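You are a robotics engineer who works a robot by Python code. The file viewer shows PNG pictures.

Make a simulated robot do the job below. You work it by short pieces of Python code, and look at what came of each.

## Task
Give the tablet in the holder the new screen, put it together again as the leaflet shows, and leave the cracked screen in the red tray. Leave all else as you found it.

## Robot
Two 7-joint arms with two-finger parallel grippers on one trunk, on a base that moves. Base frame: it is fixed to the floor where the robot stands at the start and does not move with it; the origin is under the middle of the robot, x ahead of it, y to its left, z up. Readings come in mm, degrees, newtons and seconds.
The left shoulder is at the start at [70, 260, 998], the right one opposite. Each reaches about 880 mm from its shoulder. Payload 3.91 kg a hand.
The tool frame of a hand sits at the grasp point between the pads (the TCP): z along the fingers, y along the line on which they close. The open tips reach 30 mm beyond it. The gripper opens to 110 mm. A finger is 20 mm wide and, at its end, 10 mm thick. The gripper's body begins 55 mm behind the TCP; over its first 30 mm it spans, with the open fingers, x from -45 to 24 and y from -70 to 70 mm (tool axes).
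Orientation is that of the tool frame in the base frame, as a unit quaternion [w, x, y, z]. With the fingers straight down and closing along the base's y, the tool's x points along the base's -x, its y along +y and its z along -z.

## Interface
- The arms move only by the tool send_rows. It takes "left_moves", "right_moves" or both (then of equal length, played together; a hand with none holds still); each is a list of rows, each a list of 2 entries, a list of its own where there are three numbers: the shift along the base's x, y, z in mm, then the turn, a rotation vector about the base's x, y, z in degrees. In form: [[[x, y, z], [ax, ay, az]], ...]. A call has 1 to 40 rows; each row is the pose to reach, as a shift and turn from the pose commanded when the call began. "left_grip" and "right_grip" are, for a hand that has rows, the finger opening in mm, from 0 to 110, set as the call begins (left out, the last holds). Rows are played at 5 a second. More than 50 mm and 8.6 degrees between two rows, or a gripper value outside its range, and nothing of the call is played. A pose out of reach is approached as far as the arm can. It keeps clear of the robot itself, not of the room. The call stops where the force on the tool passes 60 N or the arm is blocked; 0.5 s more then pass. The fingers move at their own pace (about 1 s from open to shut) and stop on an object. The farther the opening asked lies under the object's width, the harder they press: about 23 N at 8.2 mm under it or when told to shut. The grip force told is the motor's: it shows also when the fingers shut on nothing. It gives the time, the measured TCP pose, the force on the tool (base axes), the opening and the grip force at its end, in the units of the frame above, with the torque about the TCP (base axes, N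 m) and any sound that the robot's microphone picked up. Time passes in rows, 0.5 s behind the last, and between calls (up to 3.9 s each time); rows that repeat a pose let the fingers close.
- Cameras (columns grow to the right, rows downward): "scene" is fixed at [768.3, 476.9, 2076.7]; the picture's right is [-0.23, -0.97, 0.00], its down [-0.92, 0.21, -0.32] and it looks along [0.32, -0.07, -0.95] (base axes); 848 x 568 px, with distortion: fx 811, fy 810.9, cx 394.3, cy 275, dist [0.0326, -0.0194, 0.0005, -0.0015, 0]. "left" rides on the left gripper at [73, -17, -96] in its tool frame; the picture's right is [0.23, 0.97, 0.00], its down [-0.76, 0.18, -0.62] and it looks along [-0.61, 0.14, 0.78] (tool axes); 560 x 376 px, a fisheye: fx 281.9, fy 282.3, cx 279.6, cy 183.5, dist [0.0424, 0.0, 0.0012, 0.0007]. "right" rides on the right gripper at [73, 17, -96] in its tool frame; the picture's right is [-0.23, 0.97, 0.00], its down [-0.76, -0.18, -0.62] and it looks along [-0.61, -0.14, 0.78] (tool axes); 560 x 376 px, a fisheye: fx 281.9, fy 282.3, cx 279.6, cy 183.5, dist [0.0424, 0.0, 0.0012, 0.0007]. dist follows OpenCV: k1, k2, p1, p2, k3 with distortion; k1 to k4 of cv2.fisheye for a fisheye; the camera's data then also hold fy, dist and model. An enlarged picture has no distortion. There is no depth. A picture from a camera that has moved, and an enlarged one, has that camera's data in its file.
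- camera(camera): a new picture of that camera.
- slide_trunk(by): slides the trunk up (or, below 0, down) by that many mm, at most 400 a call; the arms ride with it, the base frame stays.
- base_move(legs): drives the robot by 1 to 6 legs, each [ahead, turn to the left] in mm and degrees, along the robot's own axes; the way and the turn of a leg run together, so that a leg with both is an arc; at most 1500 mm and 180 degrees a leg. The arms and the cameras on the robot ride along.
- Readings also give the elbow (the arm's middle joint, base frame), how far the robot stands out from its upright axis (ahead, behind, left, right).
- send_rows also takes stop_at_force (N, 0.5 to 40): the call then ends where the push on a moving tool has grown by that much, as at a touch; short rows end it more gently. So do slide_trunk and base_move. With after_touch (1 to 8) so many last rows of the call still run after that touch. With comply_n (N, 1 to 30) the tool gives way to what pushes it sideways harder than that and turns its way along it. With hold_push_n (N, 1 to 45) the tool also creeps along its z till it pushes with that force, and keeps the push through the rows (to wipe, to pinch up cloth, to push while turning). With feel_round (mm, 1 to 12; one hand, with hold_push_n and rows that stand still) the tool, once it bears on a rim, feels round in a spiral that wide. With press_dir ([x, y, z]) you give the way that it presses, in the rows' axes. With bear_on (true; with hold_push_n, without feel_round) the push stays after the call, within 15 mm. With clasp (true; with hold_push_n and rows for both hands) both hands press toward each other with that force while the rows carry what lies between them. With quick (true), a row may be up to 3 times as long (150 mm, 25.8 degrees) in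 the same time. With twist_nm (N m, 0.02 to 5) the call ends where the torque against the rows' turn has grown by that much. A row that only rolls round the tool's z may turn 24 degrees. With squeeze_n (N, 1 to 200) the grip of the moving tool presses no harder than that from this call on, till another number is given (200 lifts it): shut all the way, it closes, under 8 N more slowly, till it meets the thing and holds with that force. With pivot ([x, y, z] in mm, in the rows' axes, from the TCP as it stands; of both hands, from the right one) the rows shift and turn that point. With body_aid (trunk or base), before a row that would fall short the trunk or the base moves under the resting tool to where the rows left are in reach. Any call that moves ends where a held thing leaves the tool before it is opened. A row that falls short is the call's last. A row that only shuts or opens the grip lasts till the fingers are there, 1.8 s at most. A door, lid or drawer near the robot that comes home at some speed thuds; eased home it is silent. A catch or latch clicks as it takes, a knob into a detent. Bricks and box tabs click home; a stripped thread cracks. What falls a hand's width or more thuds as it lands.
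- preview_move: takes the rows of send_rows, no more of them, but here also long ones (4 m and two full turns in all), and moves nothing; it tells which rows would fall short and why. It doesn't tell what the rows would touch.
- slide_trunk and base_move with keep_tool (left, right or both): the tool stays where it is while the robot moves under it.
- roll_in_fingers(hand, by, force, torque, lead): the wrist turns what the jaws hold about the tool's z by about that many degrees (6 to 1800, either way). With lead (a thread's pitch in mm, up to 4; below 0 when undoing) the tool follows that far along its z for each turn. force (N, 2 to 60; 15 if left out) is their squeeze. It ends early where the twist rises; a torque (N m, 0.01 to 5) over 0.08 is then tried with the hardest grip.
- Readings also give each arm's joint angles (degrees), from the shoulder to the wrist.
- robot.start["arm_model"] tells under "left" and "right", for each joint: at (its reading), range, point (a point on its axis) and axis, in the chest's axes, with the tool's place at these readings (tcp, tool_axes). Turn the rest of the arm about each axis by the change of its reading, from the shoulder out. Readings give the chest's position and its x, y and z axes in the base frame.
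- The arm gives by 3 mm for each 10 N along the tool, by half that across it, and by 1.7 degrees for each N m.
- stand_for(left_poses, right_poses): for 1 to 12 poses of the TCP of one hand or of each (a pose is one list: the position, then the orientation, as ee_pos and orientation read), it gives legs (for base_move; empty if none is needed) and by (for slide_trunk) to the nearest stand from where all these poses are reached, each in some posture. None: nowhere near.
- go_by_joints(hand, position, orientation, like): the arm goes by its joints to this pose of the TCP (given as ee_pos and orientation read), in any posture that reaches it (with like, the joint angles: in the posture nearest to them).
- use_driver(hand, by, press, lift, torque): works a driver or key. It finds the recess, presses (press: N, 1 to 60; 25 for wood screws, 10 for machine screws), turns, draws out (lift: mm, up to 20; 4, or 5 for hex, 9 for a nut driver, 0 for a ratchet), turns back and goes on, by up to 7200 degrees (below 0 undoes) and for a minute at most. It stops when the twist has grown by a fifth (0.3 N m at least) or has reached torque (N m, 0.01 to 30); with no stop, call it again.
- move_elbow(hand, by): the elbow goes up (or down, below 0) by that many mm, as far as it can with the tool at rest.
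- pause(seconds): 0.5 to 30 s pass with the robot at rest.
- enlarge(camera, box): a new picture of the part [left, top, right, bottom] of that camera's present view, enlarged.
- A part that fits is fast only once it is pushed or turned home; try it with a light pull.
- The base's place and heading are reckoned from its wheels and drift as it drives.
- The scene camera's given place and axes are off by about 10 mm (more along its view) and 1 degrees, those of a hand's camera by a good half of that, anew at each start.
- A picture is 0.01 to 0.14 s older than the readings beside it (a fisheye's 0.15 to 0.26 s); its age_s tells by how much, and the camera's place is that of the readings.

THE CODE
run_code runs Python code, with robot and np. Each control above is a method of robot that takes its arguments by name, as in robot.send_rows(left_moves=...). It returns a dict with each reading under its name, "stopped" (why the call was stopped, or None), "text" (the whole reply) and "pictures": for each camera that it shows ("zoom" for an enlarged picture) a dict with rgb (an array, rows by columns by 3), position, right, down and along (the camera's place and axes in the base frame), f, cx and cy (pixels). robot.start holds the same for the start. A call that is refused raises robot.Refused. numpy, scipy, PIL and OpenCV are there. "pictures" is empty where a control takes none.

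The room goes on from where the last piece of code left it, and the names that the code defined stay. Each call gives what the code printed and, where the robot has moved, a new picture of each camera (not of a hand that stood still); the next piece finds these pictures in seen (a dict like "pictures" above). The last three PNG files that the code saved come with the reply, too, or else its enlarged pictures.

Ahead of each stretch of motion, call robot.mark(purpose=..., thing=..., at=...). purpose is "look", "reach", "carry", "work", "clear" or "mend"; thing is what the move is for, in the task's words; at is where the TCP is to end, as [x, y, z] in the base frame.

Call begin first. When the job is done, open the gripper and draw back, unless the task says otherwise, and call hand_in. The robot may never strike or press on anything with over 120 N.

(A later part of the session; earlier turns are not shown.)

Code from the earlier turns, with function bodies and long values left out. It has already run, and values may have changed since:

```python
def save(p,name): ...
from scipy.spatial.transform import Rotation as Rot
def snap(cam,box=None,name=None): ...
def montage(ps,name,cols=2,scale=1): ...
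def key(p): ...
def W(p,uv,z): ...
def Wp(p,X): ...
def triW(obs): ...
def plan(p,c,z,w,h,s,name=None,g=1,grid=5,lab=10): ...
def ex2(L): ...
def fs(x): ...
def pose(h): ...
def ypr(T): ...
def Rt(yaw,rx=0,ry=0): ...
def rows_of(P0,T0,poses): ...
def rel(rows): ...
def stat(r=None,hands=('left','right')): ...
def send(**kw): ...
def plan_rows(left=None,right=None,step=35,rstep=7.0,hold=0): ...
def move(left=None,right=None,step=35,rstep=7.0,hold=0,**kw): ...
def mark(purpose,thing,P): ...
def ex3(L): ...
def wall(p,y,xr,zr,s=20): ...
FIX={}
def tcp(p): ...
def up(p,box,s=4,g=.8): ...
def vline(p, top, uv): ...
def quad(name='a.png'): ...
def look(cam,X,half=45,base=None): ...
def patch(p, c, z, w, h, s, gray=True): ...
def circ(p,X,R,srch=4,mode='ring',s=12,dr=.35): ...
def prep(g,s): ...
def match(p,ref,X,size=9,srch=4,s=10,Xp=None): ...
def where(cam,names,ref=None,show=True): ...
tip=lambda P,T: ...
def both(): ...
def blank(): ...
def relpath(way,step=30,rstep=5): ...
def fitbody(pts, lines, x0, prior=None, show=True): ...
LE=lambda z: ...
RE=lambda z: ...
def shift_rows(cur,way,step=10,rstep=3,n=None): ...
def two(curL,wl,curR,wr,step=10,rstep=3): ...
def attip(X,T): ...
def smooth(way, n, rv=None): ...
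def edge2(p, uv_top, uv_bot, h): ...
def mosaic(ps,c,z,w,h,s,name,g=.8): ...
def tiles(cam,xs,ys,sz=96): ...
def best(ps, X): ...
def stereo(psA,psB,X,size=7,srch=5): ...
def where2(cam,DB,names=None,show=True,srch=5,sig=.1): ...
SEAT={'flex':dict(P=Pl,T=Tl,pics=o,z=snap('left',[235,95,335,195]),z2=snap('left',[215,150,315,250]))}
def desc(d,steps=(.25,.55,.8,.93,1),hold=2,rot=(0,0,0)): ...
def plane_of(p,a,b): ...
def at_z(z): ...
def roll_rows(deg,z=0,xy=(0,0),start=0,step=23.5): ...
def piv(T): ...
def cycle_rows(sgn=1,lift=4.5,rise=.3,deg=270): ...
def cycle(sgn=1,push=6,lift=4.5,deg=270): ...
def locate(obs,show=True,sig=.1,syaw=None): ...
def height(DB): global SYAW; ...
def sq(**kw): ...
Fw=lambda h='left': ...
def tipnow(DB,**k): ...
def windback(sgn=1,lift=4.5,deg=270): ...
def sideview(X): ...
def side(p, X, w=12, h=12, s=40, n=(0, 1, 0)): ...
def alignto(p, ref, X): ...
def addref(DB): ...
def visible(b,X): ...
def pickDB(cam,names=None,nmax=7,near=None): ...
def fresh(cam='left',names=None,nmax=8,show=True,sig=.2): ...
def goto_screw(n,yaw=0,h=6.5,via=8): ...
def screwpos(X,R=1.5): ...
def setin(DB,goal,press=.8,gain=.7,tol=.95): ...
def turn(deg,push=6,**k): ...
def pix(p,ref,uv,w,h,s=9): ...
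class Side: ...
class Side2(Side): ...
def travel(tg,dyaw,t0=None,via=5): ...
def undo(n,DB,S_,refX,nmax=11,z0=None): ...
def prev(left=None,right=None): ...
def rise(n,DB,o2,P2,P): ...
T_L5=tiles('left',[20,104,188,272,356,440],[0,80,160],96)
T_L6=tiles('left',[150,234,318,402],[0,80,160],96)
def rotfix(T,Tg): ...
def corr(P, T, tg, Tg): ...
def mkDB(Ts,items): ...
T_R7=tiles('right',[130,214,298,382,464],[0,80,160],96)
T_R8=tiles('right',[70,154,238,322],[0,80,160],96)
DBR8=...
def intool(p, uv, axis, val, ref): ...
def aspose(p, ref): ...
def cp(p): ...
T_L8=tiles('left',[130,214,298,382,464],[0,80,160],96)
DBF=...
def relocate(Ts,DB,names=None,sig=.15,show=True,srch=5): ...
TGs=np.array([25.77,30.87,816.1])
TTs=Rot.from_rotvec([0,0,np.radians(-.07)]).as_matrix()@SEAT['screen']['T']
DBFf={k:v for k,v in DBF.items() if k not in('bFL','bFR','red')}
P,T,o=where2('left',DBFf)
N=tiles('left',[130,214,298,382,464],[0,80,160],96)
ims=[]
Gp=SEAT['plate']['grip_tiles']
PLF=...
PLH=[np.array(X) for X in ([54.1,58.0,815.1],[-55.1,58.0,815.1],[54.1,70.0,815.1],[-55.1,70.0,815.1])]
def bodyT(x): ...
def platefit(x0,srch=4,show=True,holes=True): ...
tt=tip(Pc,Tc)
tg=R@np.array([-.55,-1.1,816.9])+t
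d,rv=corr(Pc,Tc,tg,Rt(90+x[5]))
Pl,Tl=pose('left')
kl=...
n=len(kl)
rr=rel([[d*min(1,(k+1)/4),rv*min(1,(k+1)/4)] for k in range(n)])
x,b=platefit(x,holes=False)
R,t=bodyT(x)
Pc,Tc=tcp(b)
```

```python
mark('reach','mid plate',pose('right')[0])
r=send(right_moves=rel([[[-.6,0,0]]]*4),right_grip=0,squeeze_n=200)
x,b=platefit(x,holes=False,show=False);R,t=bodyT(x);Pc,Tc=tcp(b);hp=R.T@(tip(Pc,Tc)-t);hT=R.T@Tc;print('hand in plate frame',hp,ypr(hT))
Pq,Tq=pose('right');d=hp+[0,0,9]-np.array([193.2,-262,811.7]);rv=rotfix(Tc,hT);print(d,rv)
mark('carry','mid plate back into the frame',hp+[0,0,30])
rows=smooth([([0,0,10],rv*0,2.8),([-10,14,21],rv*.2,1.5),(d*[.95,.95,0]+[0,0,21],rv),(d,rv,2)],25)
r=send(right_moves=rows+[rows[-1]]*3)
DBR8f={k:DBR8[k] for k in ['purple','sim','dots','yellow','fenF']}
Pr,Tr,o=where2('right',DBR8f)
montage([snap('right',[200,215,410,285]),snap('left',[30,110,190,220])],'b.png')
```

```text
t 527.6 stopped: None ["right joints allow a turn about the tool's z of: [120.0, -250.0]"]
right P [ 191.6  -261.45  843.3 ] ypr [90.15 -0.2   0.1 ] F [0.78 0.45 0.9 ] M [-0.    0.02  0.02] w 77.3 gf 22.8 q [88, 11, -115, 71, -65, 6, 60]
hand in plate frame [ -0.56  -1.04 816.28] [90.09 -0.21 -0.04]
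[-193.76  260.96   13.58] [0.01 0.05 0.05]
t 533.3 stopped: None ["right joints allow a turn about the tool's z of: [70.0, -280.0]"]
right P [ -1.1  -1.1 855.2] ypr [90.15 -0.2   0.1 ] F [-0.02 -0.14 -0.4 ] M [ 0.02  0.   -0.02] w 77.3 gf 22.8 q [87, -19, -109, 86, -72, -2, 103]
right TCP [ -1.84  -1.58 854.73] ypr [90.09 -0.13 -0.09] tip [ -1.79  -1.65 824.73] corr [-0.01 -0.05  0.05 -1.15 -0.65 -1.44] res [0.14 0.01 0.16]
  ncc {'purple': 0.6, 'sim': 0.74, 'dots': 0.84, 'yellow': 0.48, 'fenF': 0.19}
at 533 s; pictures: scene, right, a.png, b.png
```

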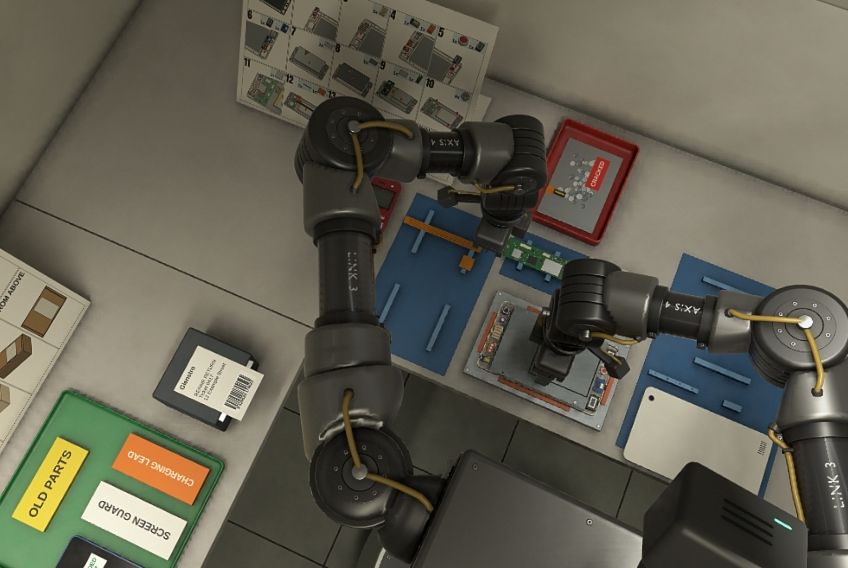

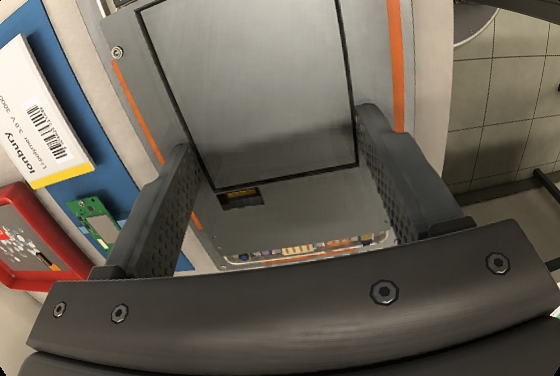

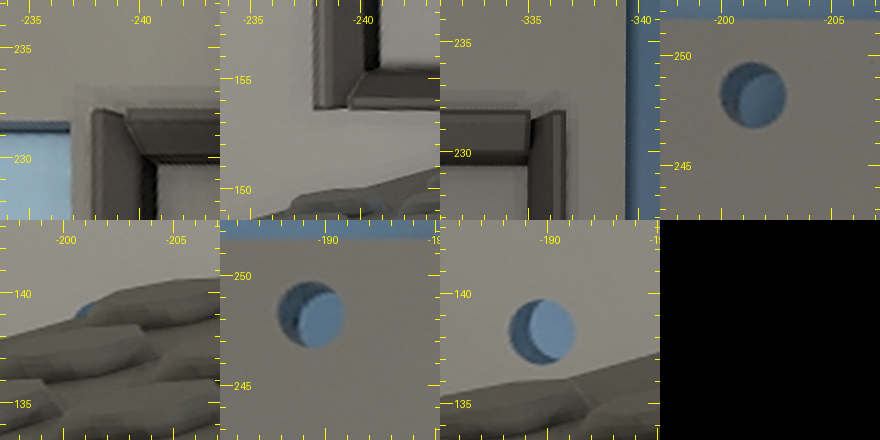

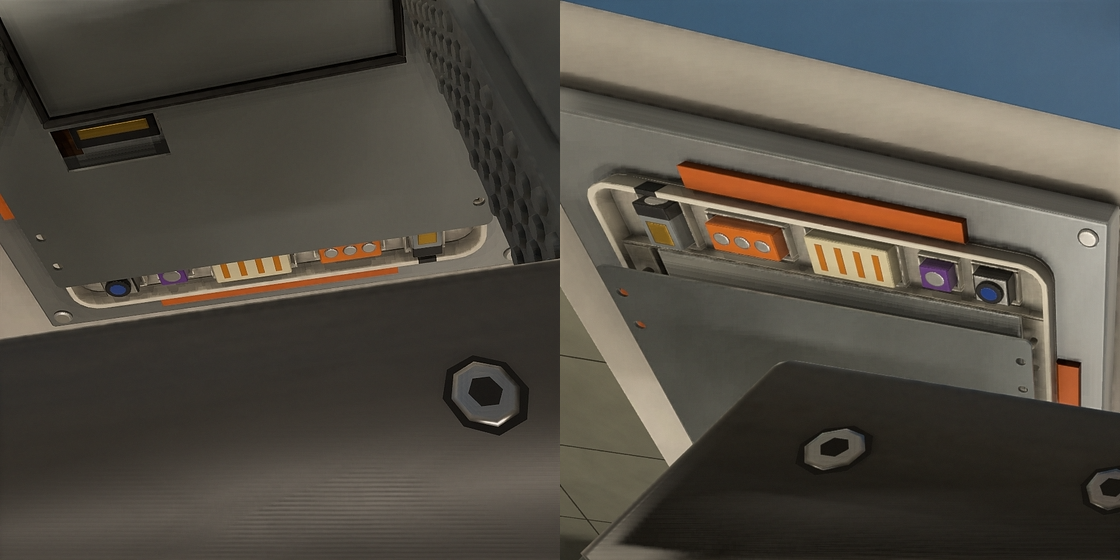

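```python
TGp=hp+[-.12,.15,0];TTp=hT
Pg_,Tg_=relocate(Gp,DBR8,['purple','sim','dots','yellow'],show=True) if False else (None,None)
DBP=mkDB(Gp,[('cam',[44.1,89.5,818.6],(6,8)),('sim',[4,92,817.4],(7,20)),('dots',[-24,90.5,817.2],(6,18)),('purple',[27.1,90.5,816.9],(6,9)),('jack',[-45,92,817],(9,10)),('cFL',[56,96,817],9),('cNL',[-57,96,817],9)])
Pr,Tr,o=where2('right',DBP)
d,rv=corr(Pr,Tr,TGp+[0,0,4.7],TTp);print(d,rv)
r=send(right_moves=rel([[d*[g*.7,g*.7,f],rv*g*.6] for f,g in ((.3,.6),(.65,1),(.9,1),(1,1),(1,1),(1,1))]),stop_at_force=2.5)
Pr,Tr,o=where2('right',DBP);print('err',tip(Pr,Tr)-TGp,rotfix(TTp,Tr))
montage([look('left',np.array([54,68,818]),12),look('left',np.array([-55,68,818]),12),look('right',np.array([54,68,818]),12),look('right',np.array([-55,68,818]),12)],'b.png',2,.8)
```

```text
right TCP [ -1.8   -2.07 854.82] ypr [90.05 -0.13 -0.05] tip [ -1.77  -2.14 824.82] corr [-0.02 -0.    0.02 -1.08 -1.13 -1.34] res [0.04 0.05]
  ncc {'cam': 0.18, 'sim': 0.39, 'dots': 0.74, 'purple': 0.15, 'jack': 0.73, 'cFL': 0.06, 'cNL': 0.41}
[ 1.09  1.29 -3.84] [-0.08  0.01  0.04]
t 534.7 stopped: None ["right joints allow a turn about the tool's z of: [70.0, -280.0]"]
right P [  0.65   0.06 852.5 ] ypr [90.15 -0.2   0.1 ] F [ 0.1 -0.3 -0.9] M [-0.02 -0.03  0.02] w 77.3 gf 23.0 q [86, -19, -109, 85, -72, -2, 102]
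right TCP [ -0.48  -1.02 851.06] ypr [90.08 -0.24 -0.07] tip [ -0.44  -1.15 821.06] corr [-0.01 -0.    0.01 -0.35 -0.96 -0.86] res [0.02 0.03]
  ncc {'cam': 0.24, 'sim': 0.4, 'dots': 0.81, 'purple': 0.19, 'jack': 0.75, 'cFL': 0.06, 'cNL': 0.42}
err [ 0.24 -0.26  4.78] [-0.03 -0.03 -0.01]
at 535 s; pictures: scene, right, b.png
```

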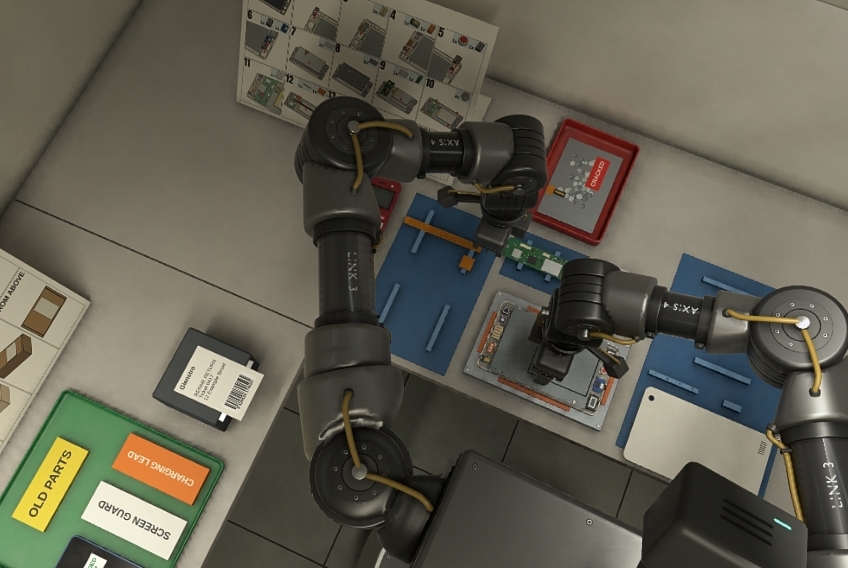

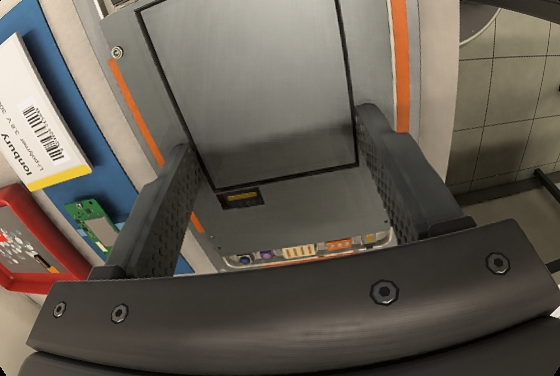

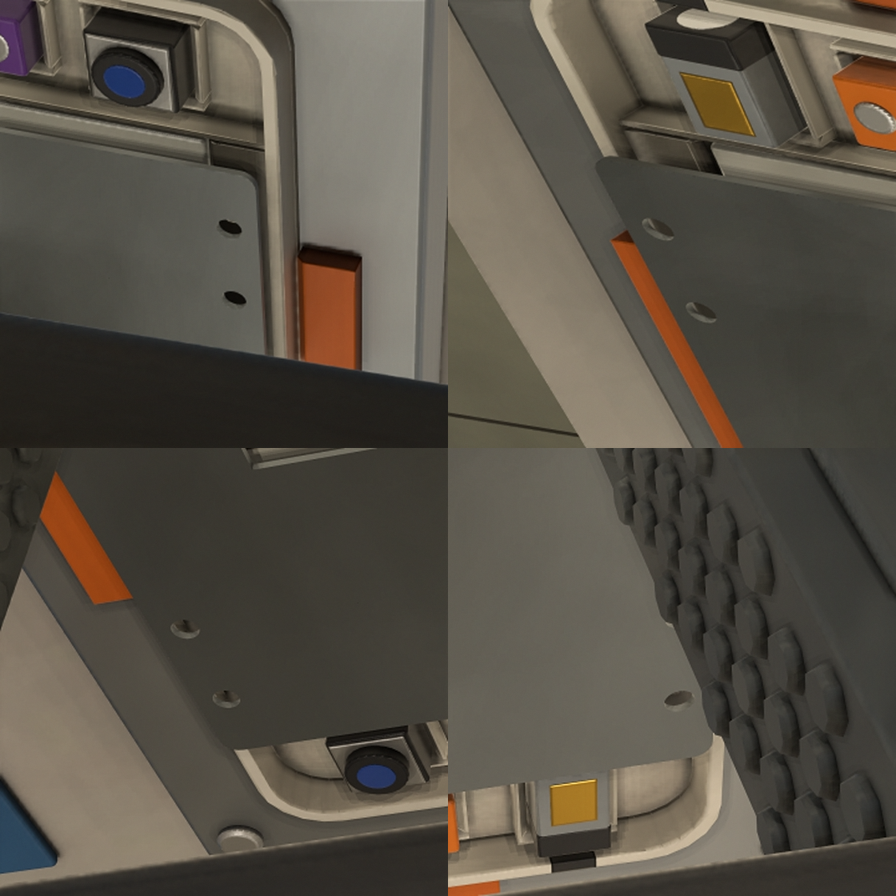

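```python
SP=SEAT['plate']['pics']
DBP={n:(SP[k],np.array(X,float),s) for n,k,X,s in [('cam','purple',[44.1,89.5,818.6],(6,8)),('sim','sim',[4,91,817.4],(8,20)),('dots','dots',[-24,90,817.2],(7,18)),('purple','purple',[27.1,90,816.9],(6,9)),('jack','yellow',[-45,91,817],(10,10)),('cFL','purple',[55,96,817],9),('cNL','yellow',[-56,96,817],9)]}
FIX.pop(key(snap('right')),None)
Pr,Tr,o=where2('right',DBP);print('err',tip(Pr,Tr)-TGp,rotfix(TTp,Tr))
x,b=platefit([0,0,4.7,0,0,0],holes=False);print('plate',x)
DBL6=mkDB(T_L6,[('cam',[44.1,88.6,818.6],7),('sim',[4,88.5,817.4],(10,18)),('dots',[-24,88.6,817.2],(8,16)),('purple',[27.1,88.8,816.9],7),('yellow',[-45,86,817],7)])
P,T,ol=where2('left',DBL6,sig=.2)
for X in ([54.1,70,819.8],[-55.1,70,819.8]):
    X=np.array(X);pl=look('left',X,14);pr=look('right',X,14)
    a=circ(pl,X,1.4,2,'dark');c=circ(pr,X,1.4,2,'dark');c2=circ(pr,X,1.4,2,'light');c=c if c[1]>c2[1] else c2
    print(a[1:],c[1:],triW([(pl,a[0]),(pr,c[0])]))
ims=[plan(best(T_L8,np.array(X)),X[:2],814.3,10,10,30,None,.8,1,5) for X in ([54,70,814.3],[-55,70,814.3])]+[plan(best(T_L6,np.array(X)),X[:2],815.1,10,10,30,None,.8,1,5) for X in ([54,70,814.3],[-55,70,814.3])]
ims+=[plan(look(h,np.array(X),14),X[:2],X[2],10,10,30,None,.7,1,5) for h in('left','right') for X in ([54,70,819.8],[-55,70,819.8])]
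montage(ims,'b.png',4)
```

```text
right TCP [ -0.45  -0.7  851.03] ypr [90.16 -0.24 -0.16] tip [ -0.37  -0.82 821.03] corr [-0.01 -0.09  0.08 -0.37 -0.66 -0.92] res [0.09 0.06 0.04 0.07 0.08]
  ncc {'cam': 0.92, 'sim': 0.98, 'dots': 0.84, 'purple': 0.83, 'jack': 0.81, 'cFL': 0.49, 'cNL': 0.32}
err [0.32 0.07 4.75] [-0.03 -0.12  0.06]
body [ 1.13 -0.9   4.66 -0.08 -0.07  0.08] sd [3.1  3.98 0.13 0.29 0.22 0.14] maxres 0.3
body [ 1.73 -1.87  4.67 -0.15 -0.11  0.05] sd [3.1  3.99 0.13 0.29 0.22 0.14] maxres 0.2
body [ 2.2  -2.62  4.66 -0.21 -0.14  0.02] sd [3.09 4.   0.13 0.29 0.22 0.14] maxres 0.2
[0.69, 0.95, 0.98]
plate [ 2.2  -2.62  4.66 -0.21 -0.14  0.02]
left TCP [134.64 150.64 879.28] ypr [-89.77  -0.38   0.11] tip [134.58 150.44 849.28] corr [ 0.    0.01  0.01 -0.66  0.21 -0.18] res [0.2  0.09 0.12 0.17]
  ncc {'cam': 0.4, 'sim': 0.96, 'dots': 0.72, 'purple': 0.74, 'yellow': 0.5}
(0.5696035027503967, array([ 54.08,  69.21, 819.8 ])) (0.10405513644218445, array([ 55.12,  71.44, 819.8 ])) (array([ 54.48,  70.21, 820.83]), [0.02, 0.02])
(0.12095829099416733, array([-54.51,  69.79, 819.8 ])) (0.19902710616588593, array([-55.02,  70.28, 819.8 ])) (array([-54.72,  69.86, 819.95]), [0.26, 0.26])
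at 535 s; pictures: a.png, b.png
```

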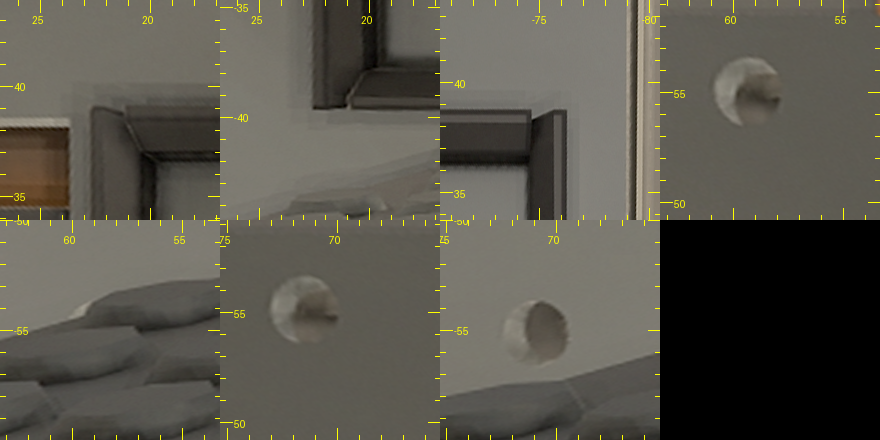

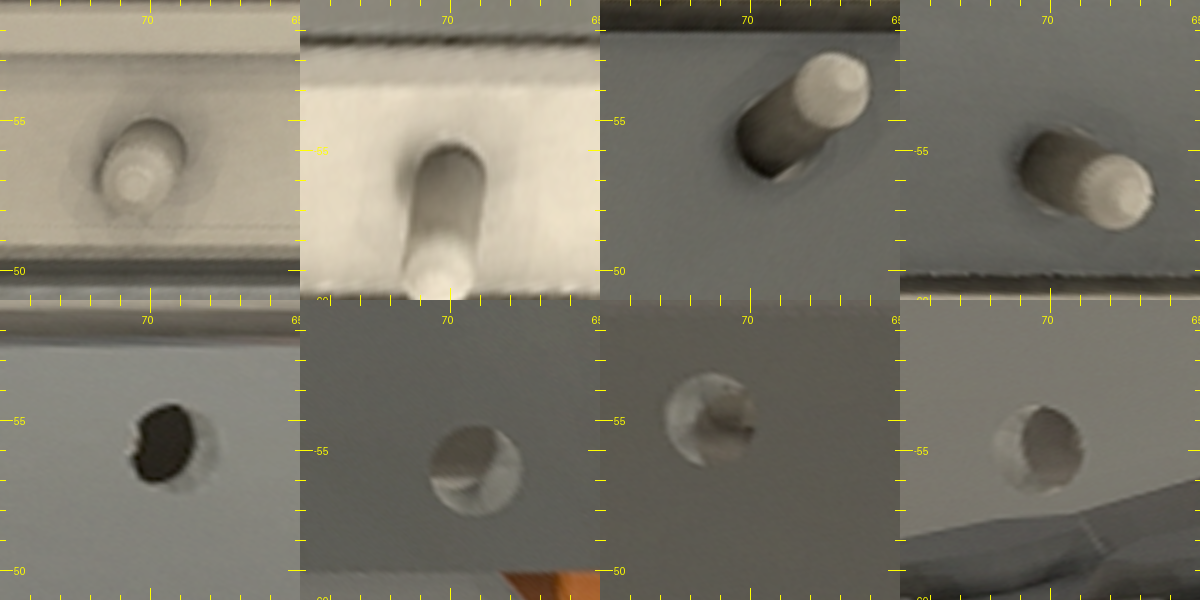

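```python
r=send(right_moves=rel([[[-.35*g,0,-z]] for z,g in ((.3,.8),(.8,1),(1.4,1),(2.1,1),(2.9,1),(3.7,1),(4.4,1),(5,1),(5.5,1),(6,1))]),stop_at_force=3)
Pr,Tr,o=where2('right',DBP,['cam','sim','dots','purple','jack']);print('err',tip(Pr,Tr)-TGp,rotfix(TTp,Tr))
x,b=platefit([0,0,0,0,0,0],holes=False);R,t=bodyT(x);print('plate',[R@np.array(X)+t-X for X in ([54,70,815],[-55,70,815],[54,-62,815],[-55,-62,815])])
montage([look('left',np.array([54,68,816]),12),look('left',np.array([-55,68,816]),12),look('right',np.array([54,-62,816]),16),look('right',np.array([26,30,816]),20)],'b.png',2,.8)
```

```text
t 537.2 stopped: stopped in row 10 (right hand): the force on the tool changed by as much as was asked; the commanded pose now lies on the row's line, as far along as the tool got ["right joints allow a turn about the tool's z of: [70.0, -280.0]", "stopped in row 10 (right hand): the force on the tool changed by as much as was asked; the commanded pose now lies on the row's line, as far along as the tool got"]
right P [ -0.8    0.36 847.6 ] ypr [90.15 -0.2   0.1 ] F [-0.38 -0.16  0.3 ] M [-0.03 -0.01 -0.02] w 77.3 gf 23.2 q [86, -19, -110, 85, -72, -2, 102]
right TCP [ -1.35  -0.33 846.21] ypr [90.05 -0.26 -0.08] tip [ -1.3   -0.47 816.21] corr [-0.01 -0.03  0.04 -0.73  0.06 -2.09] res [0.07 0.09 0.04 0.04]
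  ncc {'cam': 0.97, 'sim': 0.98, 'dots': 0.93, 'purple': 0.95, 'jack': 0.47}
err [-0.62  0.42 -0.07] [-0.05 -0.04 -0.04]
body [ 0.44  0.26 -0.04 -0.02 -0.08 -0.07] sd [3.09 3.98 0.13 0.29 0.22 0.14] maxres 0.0
body [ 0.52  0.29 -0.05 -0.02 -0.09 -0.07] sd [3.09 3.98 0.13 0.29 0.22 0.14] maxres 0.0
body [ 0.55  0.29 -0.05 -0.02 -0.09 -0.07] sd [3.09 3.98 0.13 0.29 0.22 0.14] maxres 0.0
[0.94, 0.96, 0.98]
plate [array([-0.65,  0.45,  0.02]), array([-0.64,  0.59, -0.16]), array([-0.81,  0.45,  0.05]), array([-0.81,  0.59, -0.12])]
at 537 s; pictures: scene, right, a.png, b.png
```

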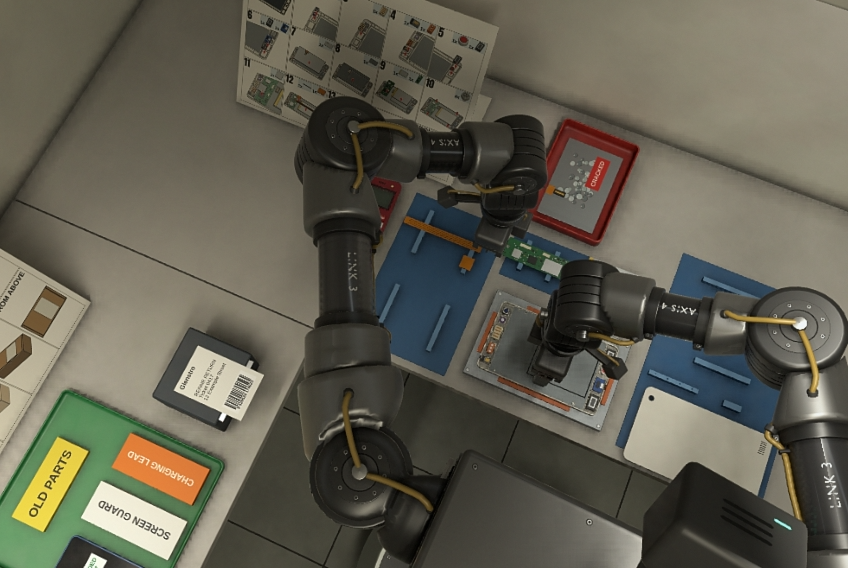

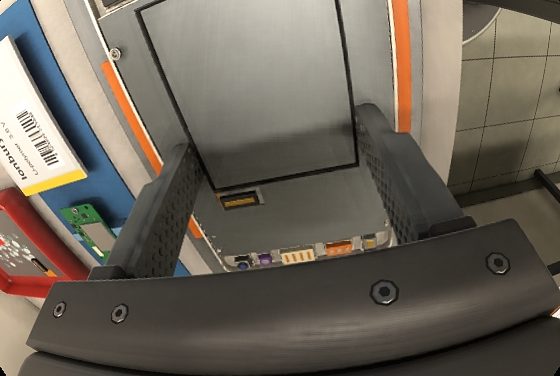

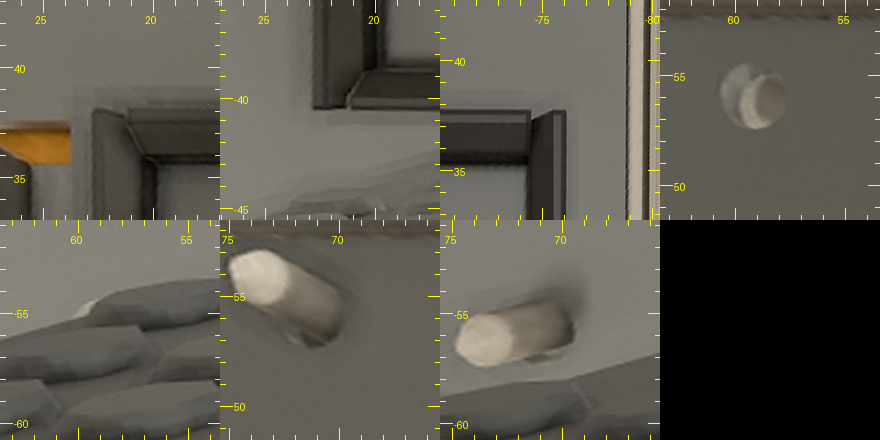

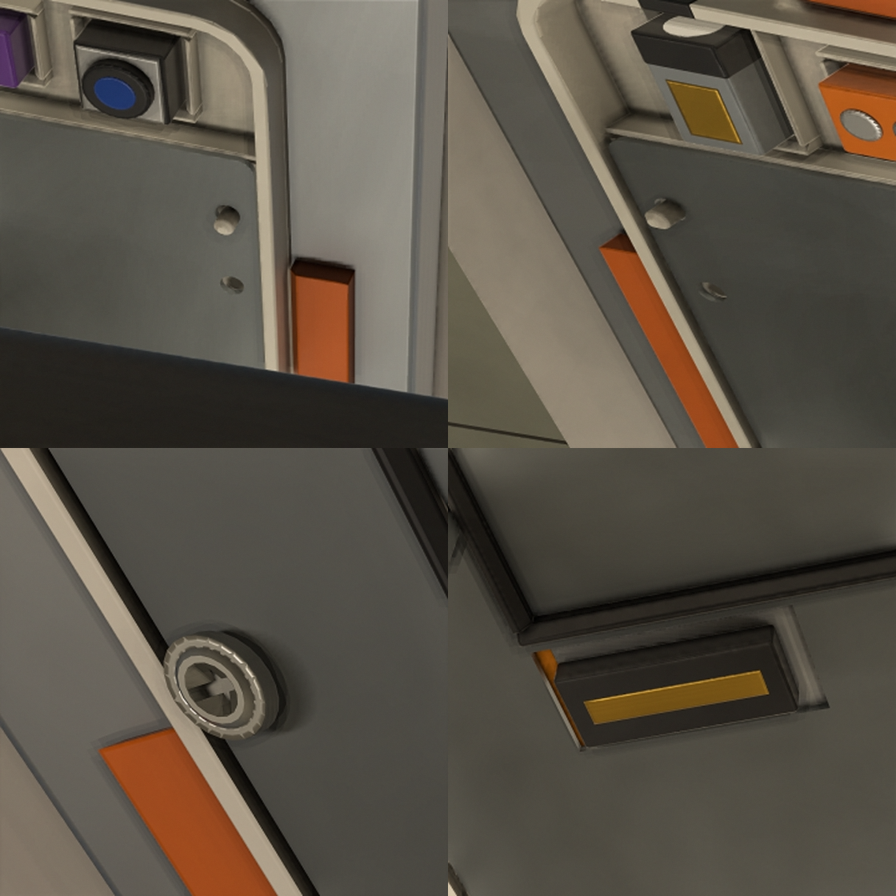

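```python
N=tiles('right',[70,154,238,322],[0,80,160],96)
ims=[]
for Ts in (T_R8,Gp,N):
    for X,z in (([54,-62],818.4),([54,-76],815.1),([26,31],817)):
        ims.append(plan(best(Ts,np.array(X+[z],float)),X,z,18,18,18,None,.7,1,5))
montage(ims,'a.png',3)
pt=snap('scene',[575,335,625,420]);save(pt,'b.png')
```

```text
at 537 s; pictures: a.png, b.png
```

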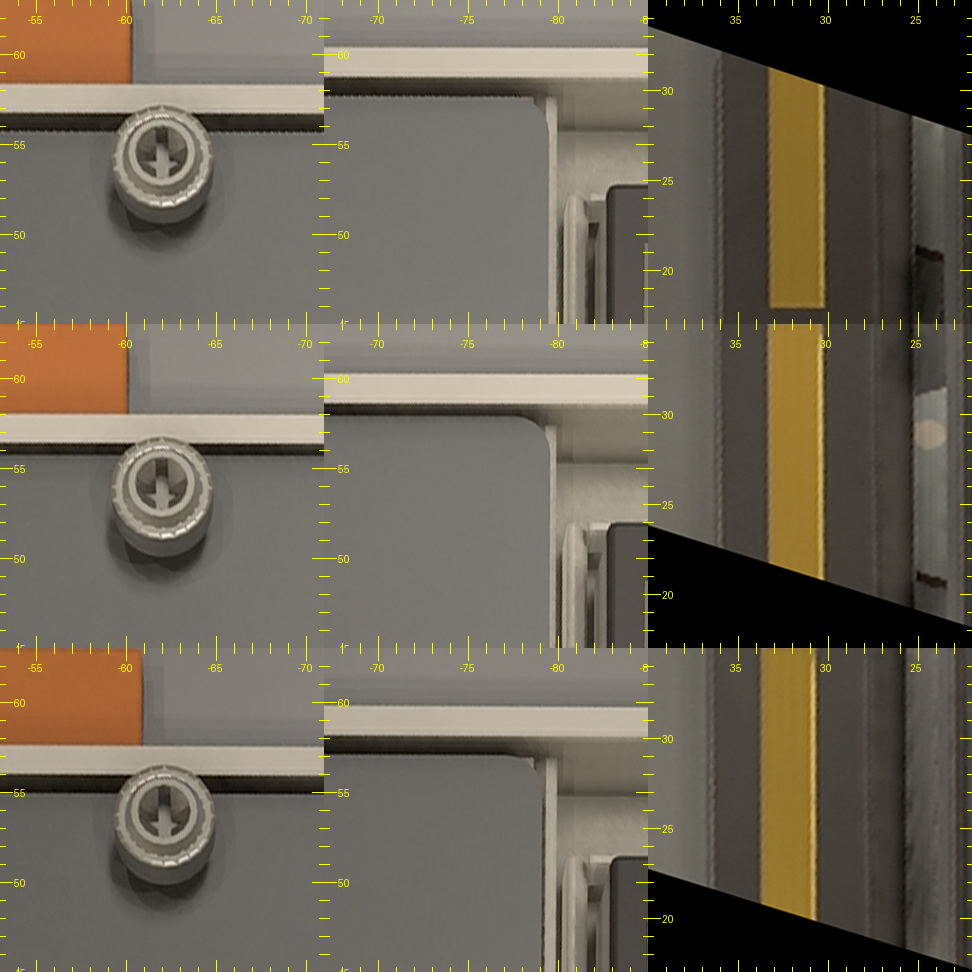

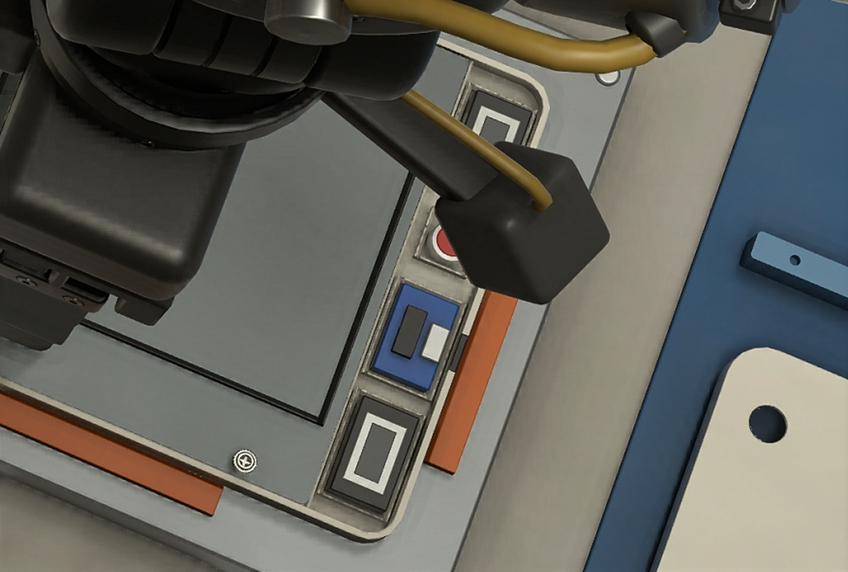

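```python
mark('clear','mid plate',[-1,-.5,862])
send(right_moves=rel([[[0,0,.2]],[[0,0,.4]]]),right_grip=84)
Pl,Tl=pose('left');Pq,Tq=pose('right')
mark('reach','battery (right hand) and main board (left hand)',[151.7,-52.2,851])
r=move(right=[(Pq+[0,0,14],Rt(90),7),attip((30,-15,836),Rt(90)),attip((135,-49,834),Rt(90)),attip((151.7,-52.2,822),Rt(90.05))+(8,)],
       left=[attip((139,120,846),Rt(-90.3)),attip((144.5,84,834),Rt(-90.6)),attip((145,80.5,823),Rt(-90.7))],hold=3,step=26,left_grip=17)
DBbat=mkDB(T_R7,[('text1',[174,-32,813.9],(12,22)),('text2',[157.5,-80,813.9],(8,20)),('bar',[128,-40,813.9],(8,24)),('cFR',[188,-99.5,813.9],7),('cNR',[115.3,-99.5,813.9],7),('yN',[116,-9,813.9],8)])
Pr,Tr,o=where2('right',DBbat)
DBbrd=mkDB(T_L5,[('white',[146.5,108.5,813.5],(20,20)),('scr',[152.8,127.3,813.5],8),('sock',[164.5,99,812.8],(9,24)),('hole',[140.4,128.2,812],6)])
P,T,ol=where2('left',DBbrd)
T_L10=tiles('left',[190,274,358],[0,80,160],96)
mosaic(T_L10,(150,80),812,130,70,8,'a.png')
```

```text
t 538.3 stopped: None ["right joints allow a turn about the tool's z of: [70.0, -280.0]"]
right P [ -0.97  -0.76 849.  ] ypr [90.15 -0.2   0.1 ] F [ 0.06 -0.08 -1.  ] M [-0.02  0.01  0.01] w 83.9 gf 0.0 q [86, -19, -110, 85, -72, -2, 102]
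t 541.4 stopped: None ["left joints allow a turn about the tool's z of: [250.0, -100.0]", "right joints allow a turn about the tool's z of: [110.0, -270.0]"]
left P [144.39  81.81 853.9 ] ypr [-90.88  -0.1   -0.2 ] F [0.02 0.14 0.1 ] M [-0.   -0.01 -0.02] w 17.2 gf 0.1 q [88, 24, -108, 93, -70, -3, 69]
right P [150.41 -52.41 850.7 ] ypr [90.04 -0.1  -0.2 ] F [-0.18 -0.26  0.1 ] M [-0.05 -0.03 -0.01] w 83.9 gf 0.1 q [88, -16, -115, 57, -68, 11, 73]
right TCP [150.67 -52.86 850.64] ypr [90.06 -0.04 -0.16] tip [150.76 -52.88 820.64] corr [ 0.03  0.03 -0.07 -0.77 -0.62 -1.16] res [0.06 0.03 0.03 0.12 0.03 0.02]
  ncc {'text1': 1.0, 'text2': 0.99, 'bar': 0.98, 'cFR': 0.92, 'cNR': 0.99, 'yN': 0.99}
left TCP [145.01  81.23 854.64] ypr [-90.73  -0.24  -0.2 ] tip [145.11  81.1  824.64] corr [-0.    0.   -0.02 -0.74  0.39  1.98] res [0.04 0.04 0.04 0.04]
  ncc {'white': 0.76, 'scr': 0.98, 'sock': 0.99, 'hole': 0.91}
at 541 s; pictures: scene, right, left, a.png
```

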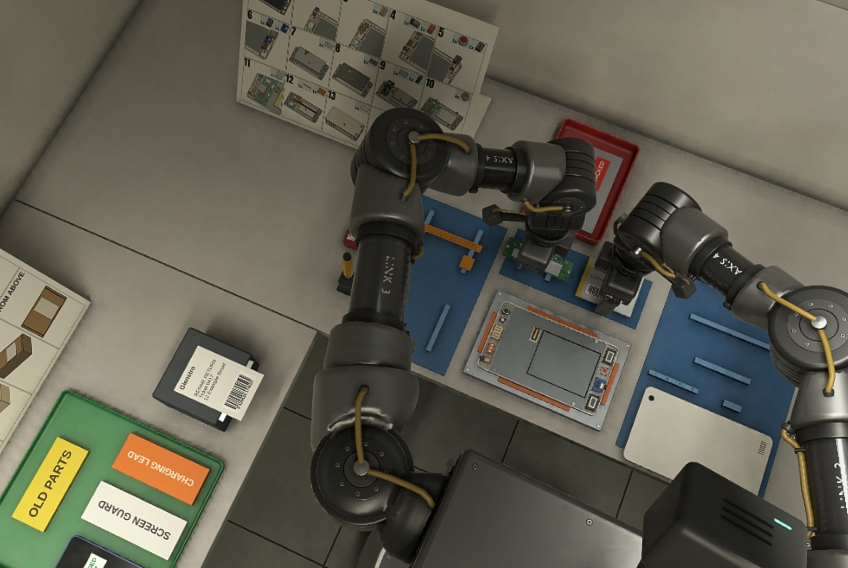

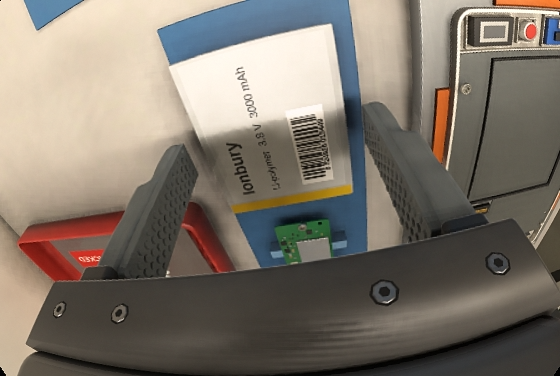

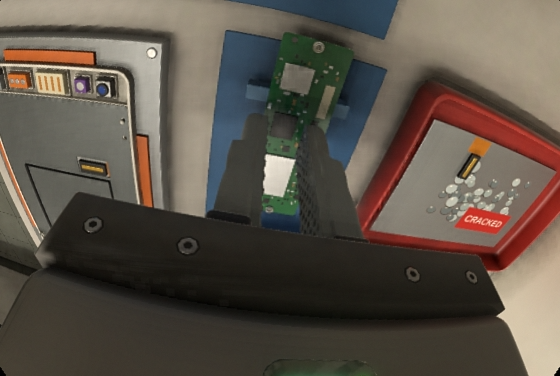

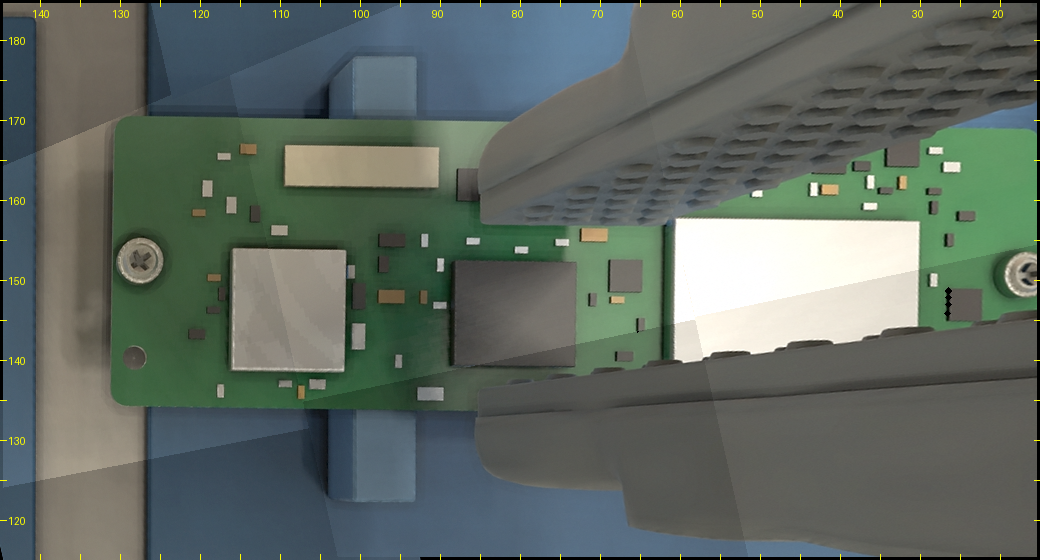

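```python
dl,rl=corr(P,T,[145.65,79.8,813.6],Rt(-90.85));dr,rr_=corr(Pr,Tr,[151.7,-52.3,813.0],Rt(90.05));print(dl,rl,dr,rr_)
zl=(3,6,8,9.3,10.2,10.9,11.5,12.1,12.7);fr=(.3,.6,.85,.97,1,1,1,1,1)
mark('reach','battery (right hand) and main board (left hand)',[151.7,-52.3,843])
r=send(left_moves=rel([[[dl[0]*.7*min(1,z/6),dl[1]*.7*min(1,z/6),-z],rl*.7*min(1,z/6)] for z in zl]),right_moves=rel([[dr*[.7*min(1,2*f),.7*min(1,2*f),f],rr_*.6*f] for f in fr]),stop_at_force=2.5,right_grip=80)
Pr,Tr,o=where2('right',DBbat)
DBbrd=mkDB(T_L10,[('s1',[160,117,812.6],(14,10)),('scr',[152.6,127.5,813.5],8),('sock',[164.2,100,812.8],(9,22)),('hole',[140.3,128.3,812],6),('s2',[149,94,812.6],(14,8))])
P,T,ol=where2('left',DBbrd)
montage([look('left',np.array([145.7,81,813]),40),snap('right')],'a.png')
```

```text
[  0.64  -1.43 -11.04] [ 0.24  0.2  -0.12] [ 1.03  0.56 -7.64] [ 0.04  0.16 -0.01]
t 543.4 stopped: stopped in row 7 (left hand): the force on the tool changed by as much as was asked; the commanded pose now lies on the row's line, as far along as the tool got ["left joints allow a turn about the tool's z of: [250.0, -100.0]", "right joints allow a turn about the tool's z of: [110.0, -270.0]", "stopped in row 7 (left hand): the force on the tool changed by as much as was asked; the commanded pose now lies on the row's line, as far along as the tool got"]
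left P [145.76  78.6  843.8 ] ypr [-90.88   0.26  -0.  ] F [-0.32 -0.24  1.2 ] M [-0.02 -0.   -0.02] w 17.2 gf 0.0 q [86, 24, -109, 91, -70, -4, 68]
right P [151.22 -51.31 843.9 ] ypr [90.04 -0.1  -0.2 ] F [ 0.06 -0.08 -0.1 ] M [0.   0.   0.01] w 80.2 gf 0.0 q [87, -17, -116, 55, -68, 11, 72]
right TCP [152.36 -50.81 843.26] ypr [90.01  0.02 -0.34] tip [152.54 -50.81 813.26] corr [ 0.02  0.02 -0.    0.    0.08 -1.16] res [0.04 0.04 0.03 0.05 0.04 0.04]
  ncc {'text1': 0.99, 'text2': 0.99, 'bar': 0.99, 'cFR': 0.98, 'cNR': 0.99, 'yN': 0.98}
left TCP [146.37  78.67 843.53] ypr [-90.8    0.26  -0.04] tip [146.39  78.81 813.53] corr [-0.   -0.   -0.   -0.39  0.72  1.75] res [0.02 0.03 0.07 0.01 0.03]
  ncc {'s1': 0.98, 'scr': 0.98, 'sock': 0.98, 'hole': 0.89, 's2': 0.94}
at 543 s; pictures: scene, right, left, a.png
```

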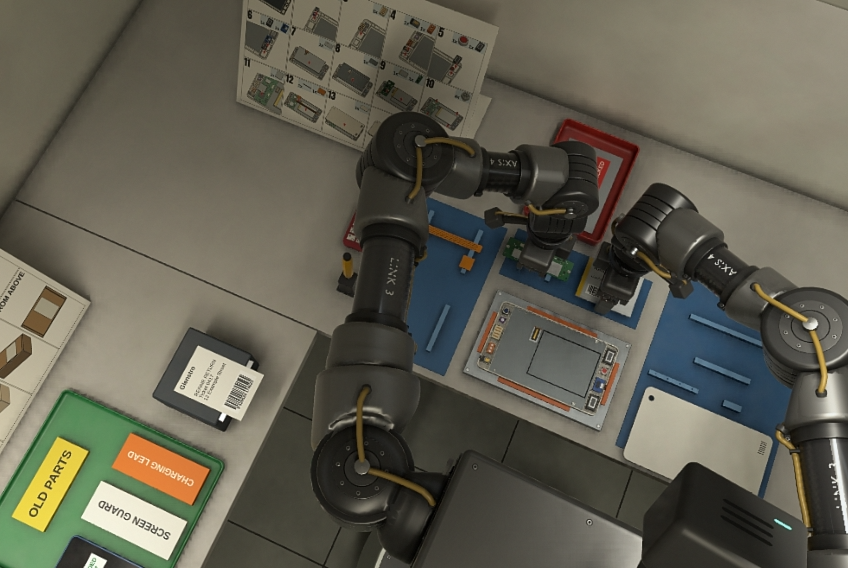

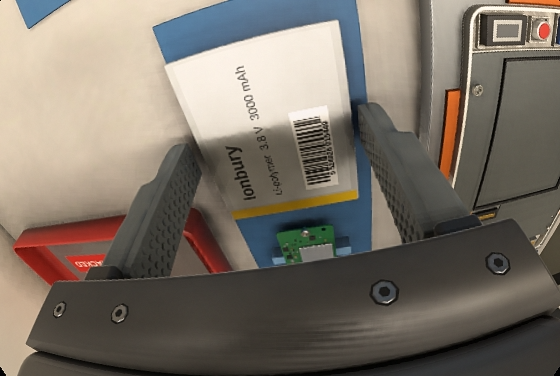

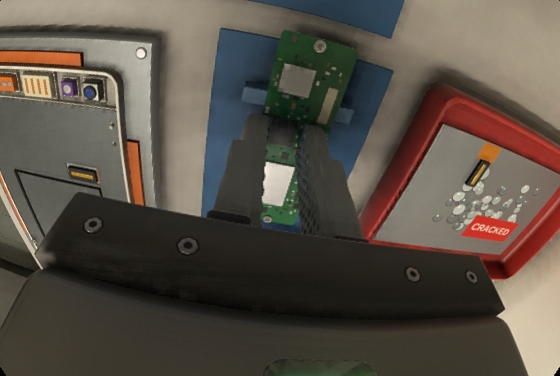

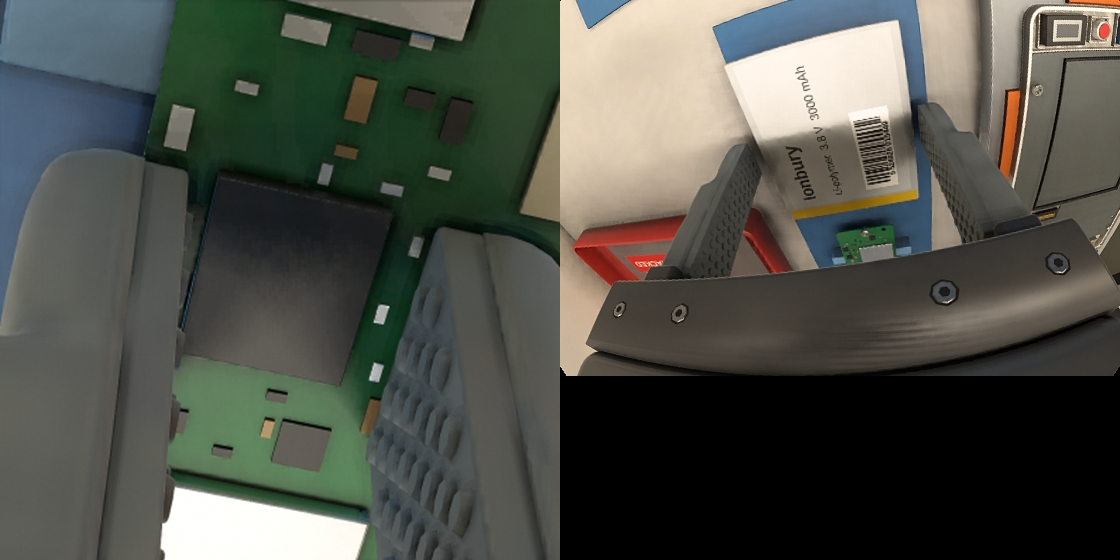

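```python
r=send(left_moves=rel([[[-.3,.2,0]]]*5),right_moves=rel([[[-.5,-.7,-.2],[0,.2,0]]]*5),left_grip=0,right_grip=0,squeeze_n=200)
def inhand(cam,G,feats,srch=4,show=True,x0=None):
    # where the hand stands, in the frame of the part's seated place (G: pictures from the first grip)
    b=snap(cam);ba=aspose(b,G[0]);ps={};x=np.zeros(6)
    for it in range(3):
        R,t=bodyT(x);pts=[];sc=[]
        for n,X,s in feats:
            X=np.array(X,float);c0=np.array([0,0,817.]);Xp=R@(X-c0)+t+c0
            if n not in ps:
                u,v=Wp(ba,Xp)[0];l=int(np.clip(u-36,0,488));tp=int(np.clip(v-36,0,304));ps[n]=aspose(snap(cam,[l,tp,l+72,tp+72]),G[0])
            uv,c,Y=match(ps[n],best(G,X),X,s,srch if it==0 else 1.5,Xp=Xp);sc.append(round(c,2))
            if c>.55:pts.append((ps[n],uv,X-c0,.1))
        x=fitbody(pts,[],np.r_[c0,0,0,0],np.array([5,5,3,1,1,2.]),show=False);x[:3]-=c0
    R,t=bodyT(x);P0,T0=tcp(G[0]);hp=R.T@(tip(P0,T0)-t-c0)+c0;hT=R.T@T0
    if show:print(cam,'part moved in hand',x,sc,'-> seat tip',hp,ypr(hT),'was',tip(P0,T0),ypr(T0))
    return hp,hT
FB=[('t1',[22,-8,819.2],(12,22)),('t2',[6,-55,819.2],(8,20)),('bar',[-23,-15,819.2],(8,24)),('bar2',[-23,-30,819.2],(10,12)),('yF',[33,15,819.2],6),('t3',[22,7,819.2],(12,8))]
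FD=[('s1',[46,50,817],(8,12)),('s2',[21.5,60,817],(8,14)),('white',[42.7,55.9,818],5),('hole',[54.3,72,816.3],(7,8)),('sock',[35,45.5,817.3],7),('n1',[-45,50,817],(8,10)),('s3',[-6,60,817],(6,6))]
hpB,hTB=inhand('right',SEAT['battery']['grip_tiles'],FB)
hpD,hTD=inhand('left',SEAT['board']['grip_tiles'],FD)
```

```text
t 544.5 stopped: None ["left joints allow a turn about the tool's z of: [250.0, -100.0]", "right joints allow a turn about the tool's z of: [110.0, -270.0]"]
left P [143.85  79.67 843.2 ] ypr [-90.88   0.26  -0.  ] F [-0.35  1.48  1.3 ] M [-0.03 -0.01 -0.02] w 11.9 gf 22.8 q [86, 24, -109, 91, -70, -4, 68]
right P [151.56 -51.43 844.5 ] ypr [90.04 -0.1  -0.2 ] F [ 0.9  -0.21 -0.4 ] M [-0.01 -0.02 -0.01] w 73.2 gf 22.9 q [87, -16, -116, 55, -68, 11, 73]
right part moved in hand [-0.19 -1.77  0.25  1.3   0.19  0.41] [0.94, 0.98, 1.0, 0.98, 0.75, 1.0] -> seat tip [ -0.88 -26.02 818.49] [89.61 -1.18 -0.22] was [ -0.88 -27.81 818.15] [90.02  0.12 -0.03]
left part moved in hand [ 1.1   0.02 -0.1   0.22  0.26  0.  ] [0.96, 0.9, 0.94, 0.3, 0.97, 0.98, 0.91] -> seat tip [  4.76  63.88 817.65] [179.94  -0.13  -0.28] was [  5.85  63.9  817.77] [179.94   0.08  -0.02]
at 545 s; pictures: scene, right, left, 2348_zoom.png, 2349_zoom.png, 2350_zoom.png
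```

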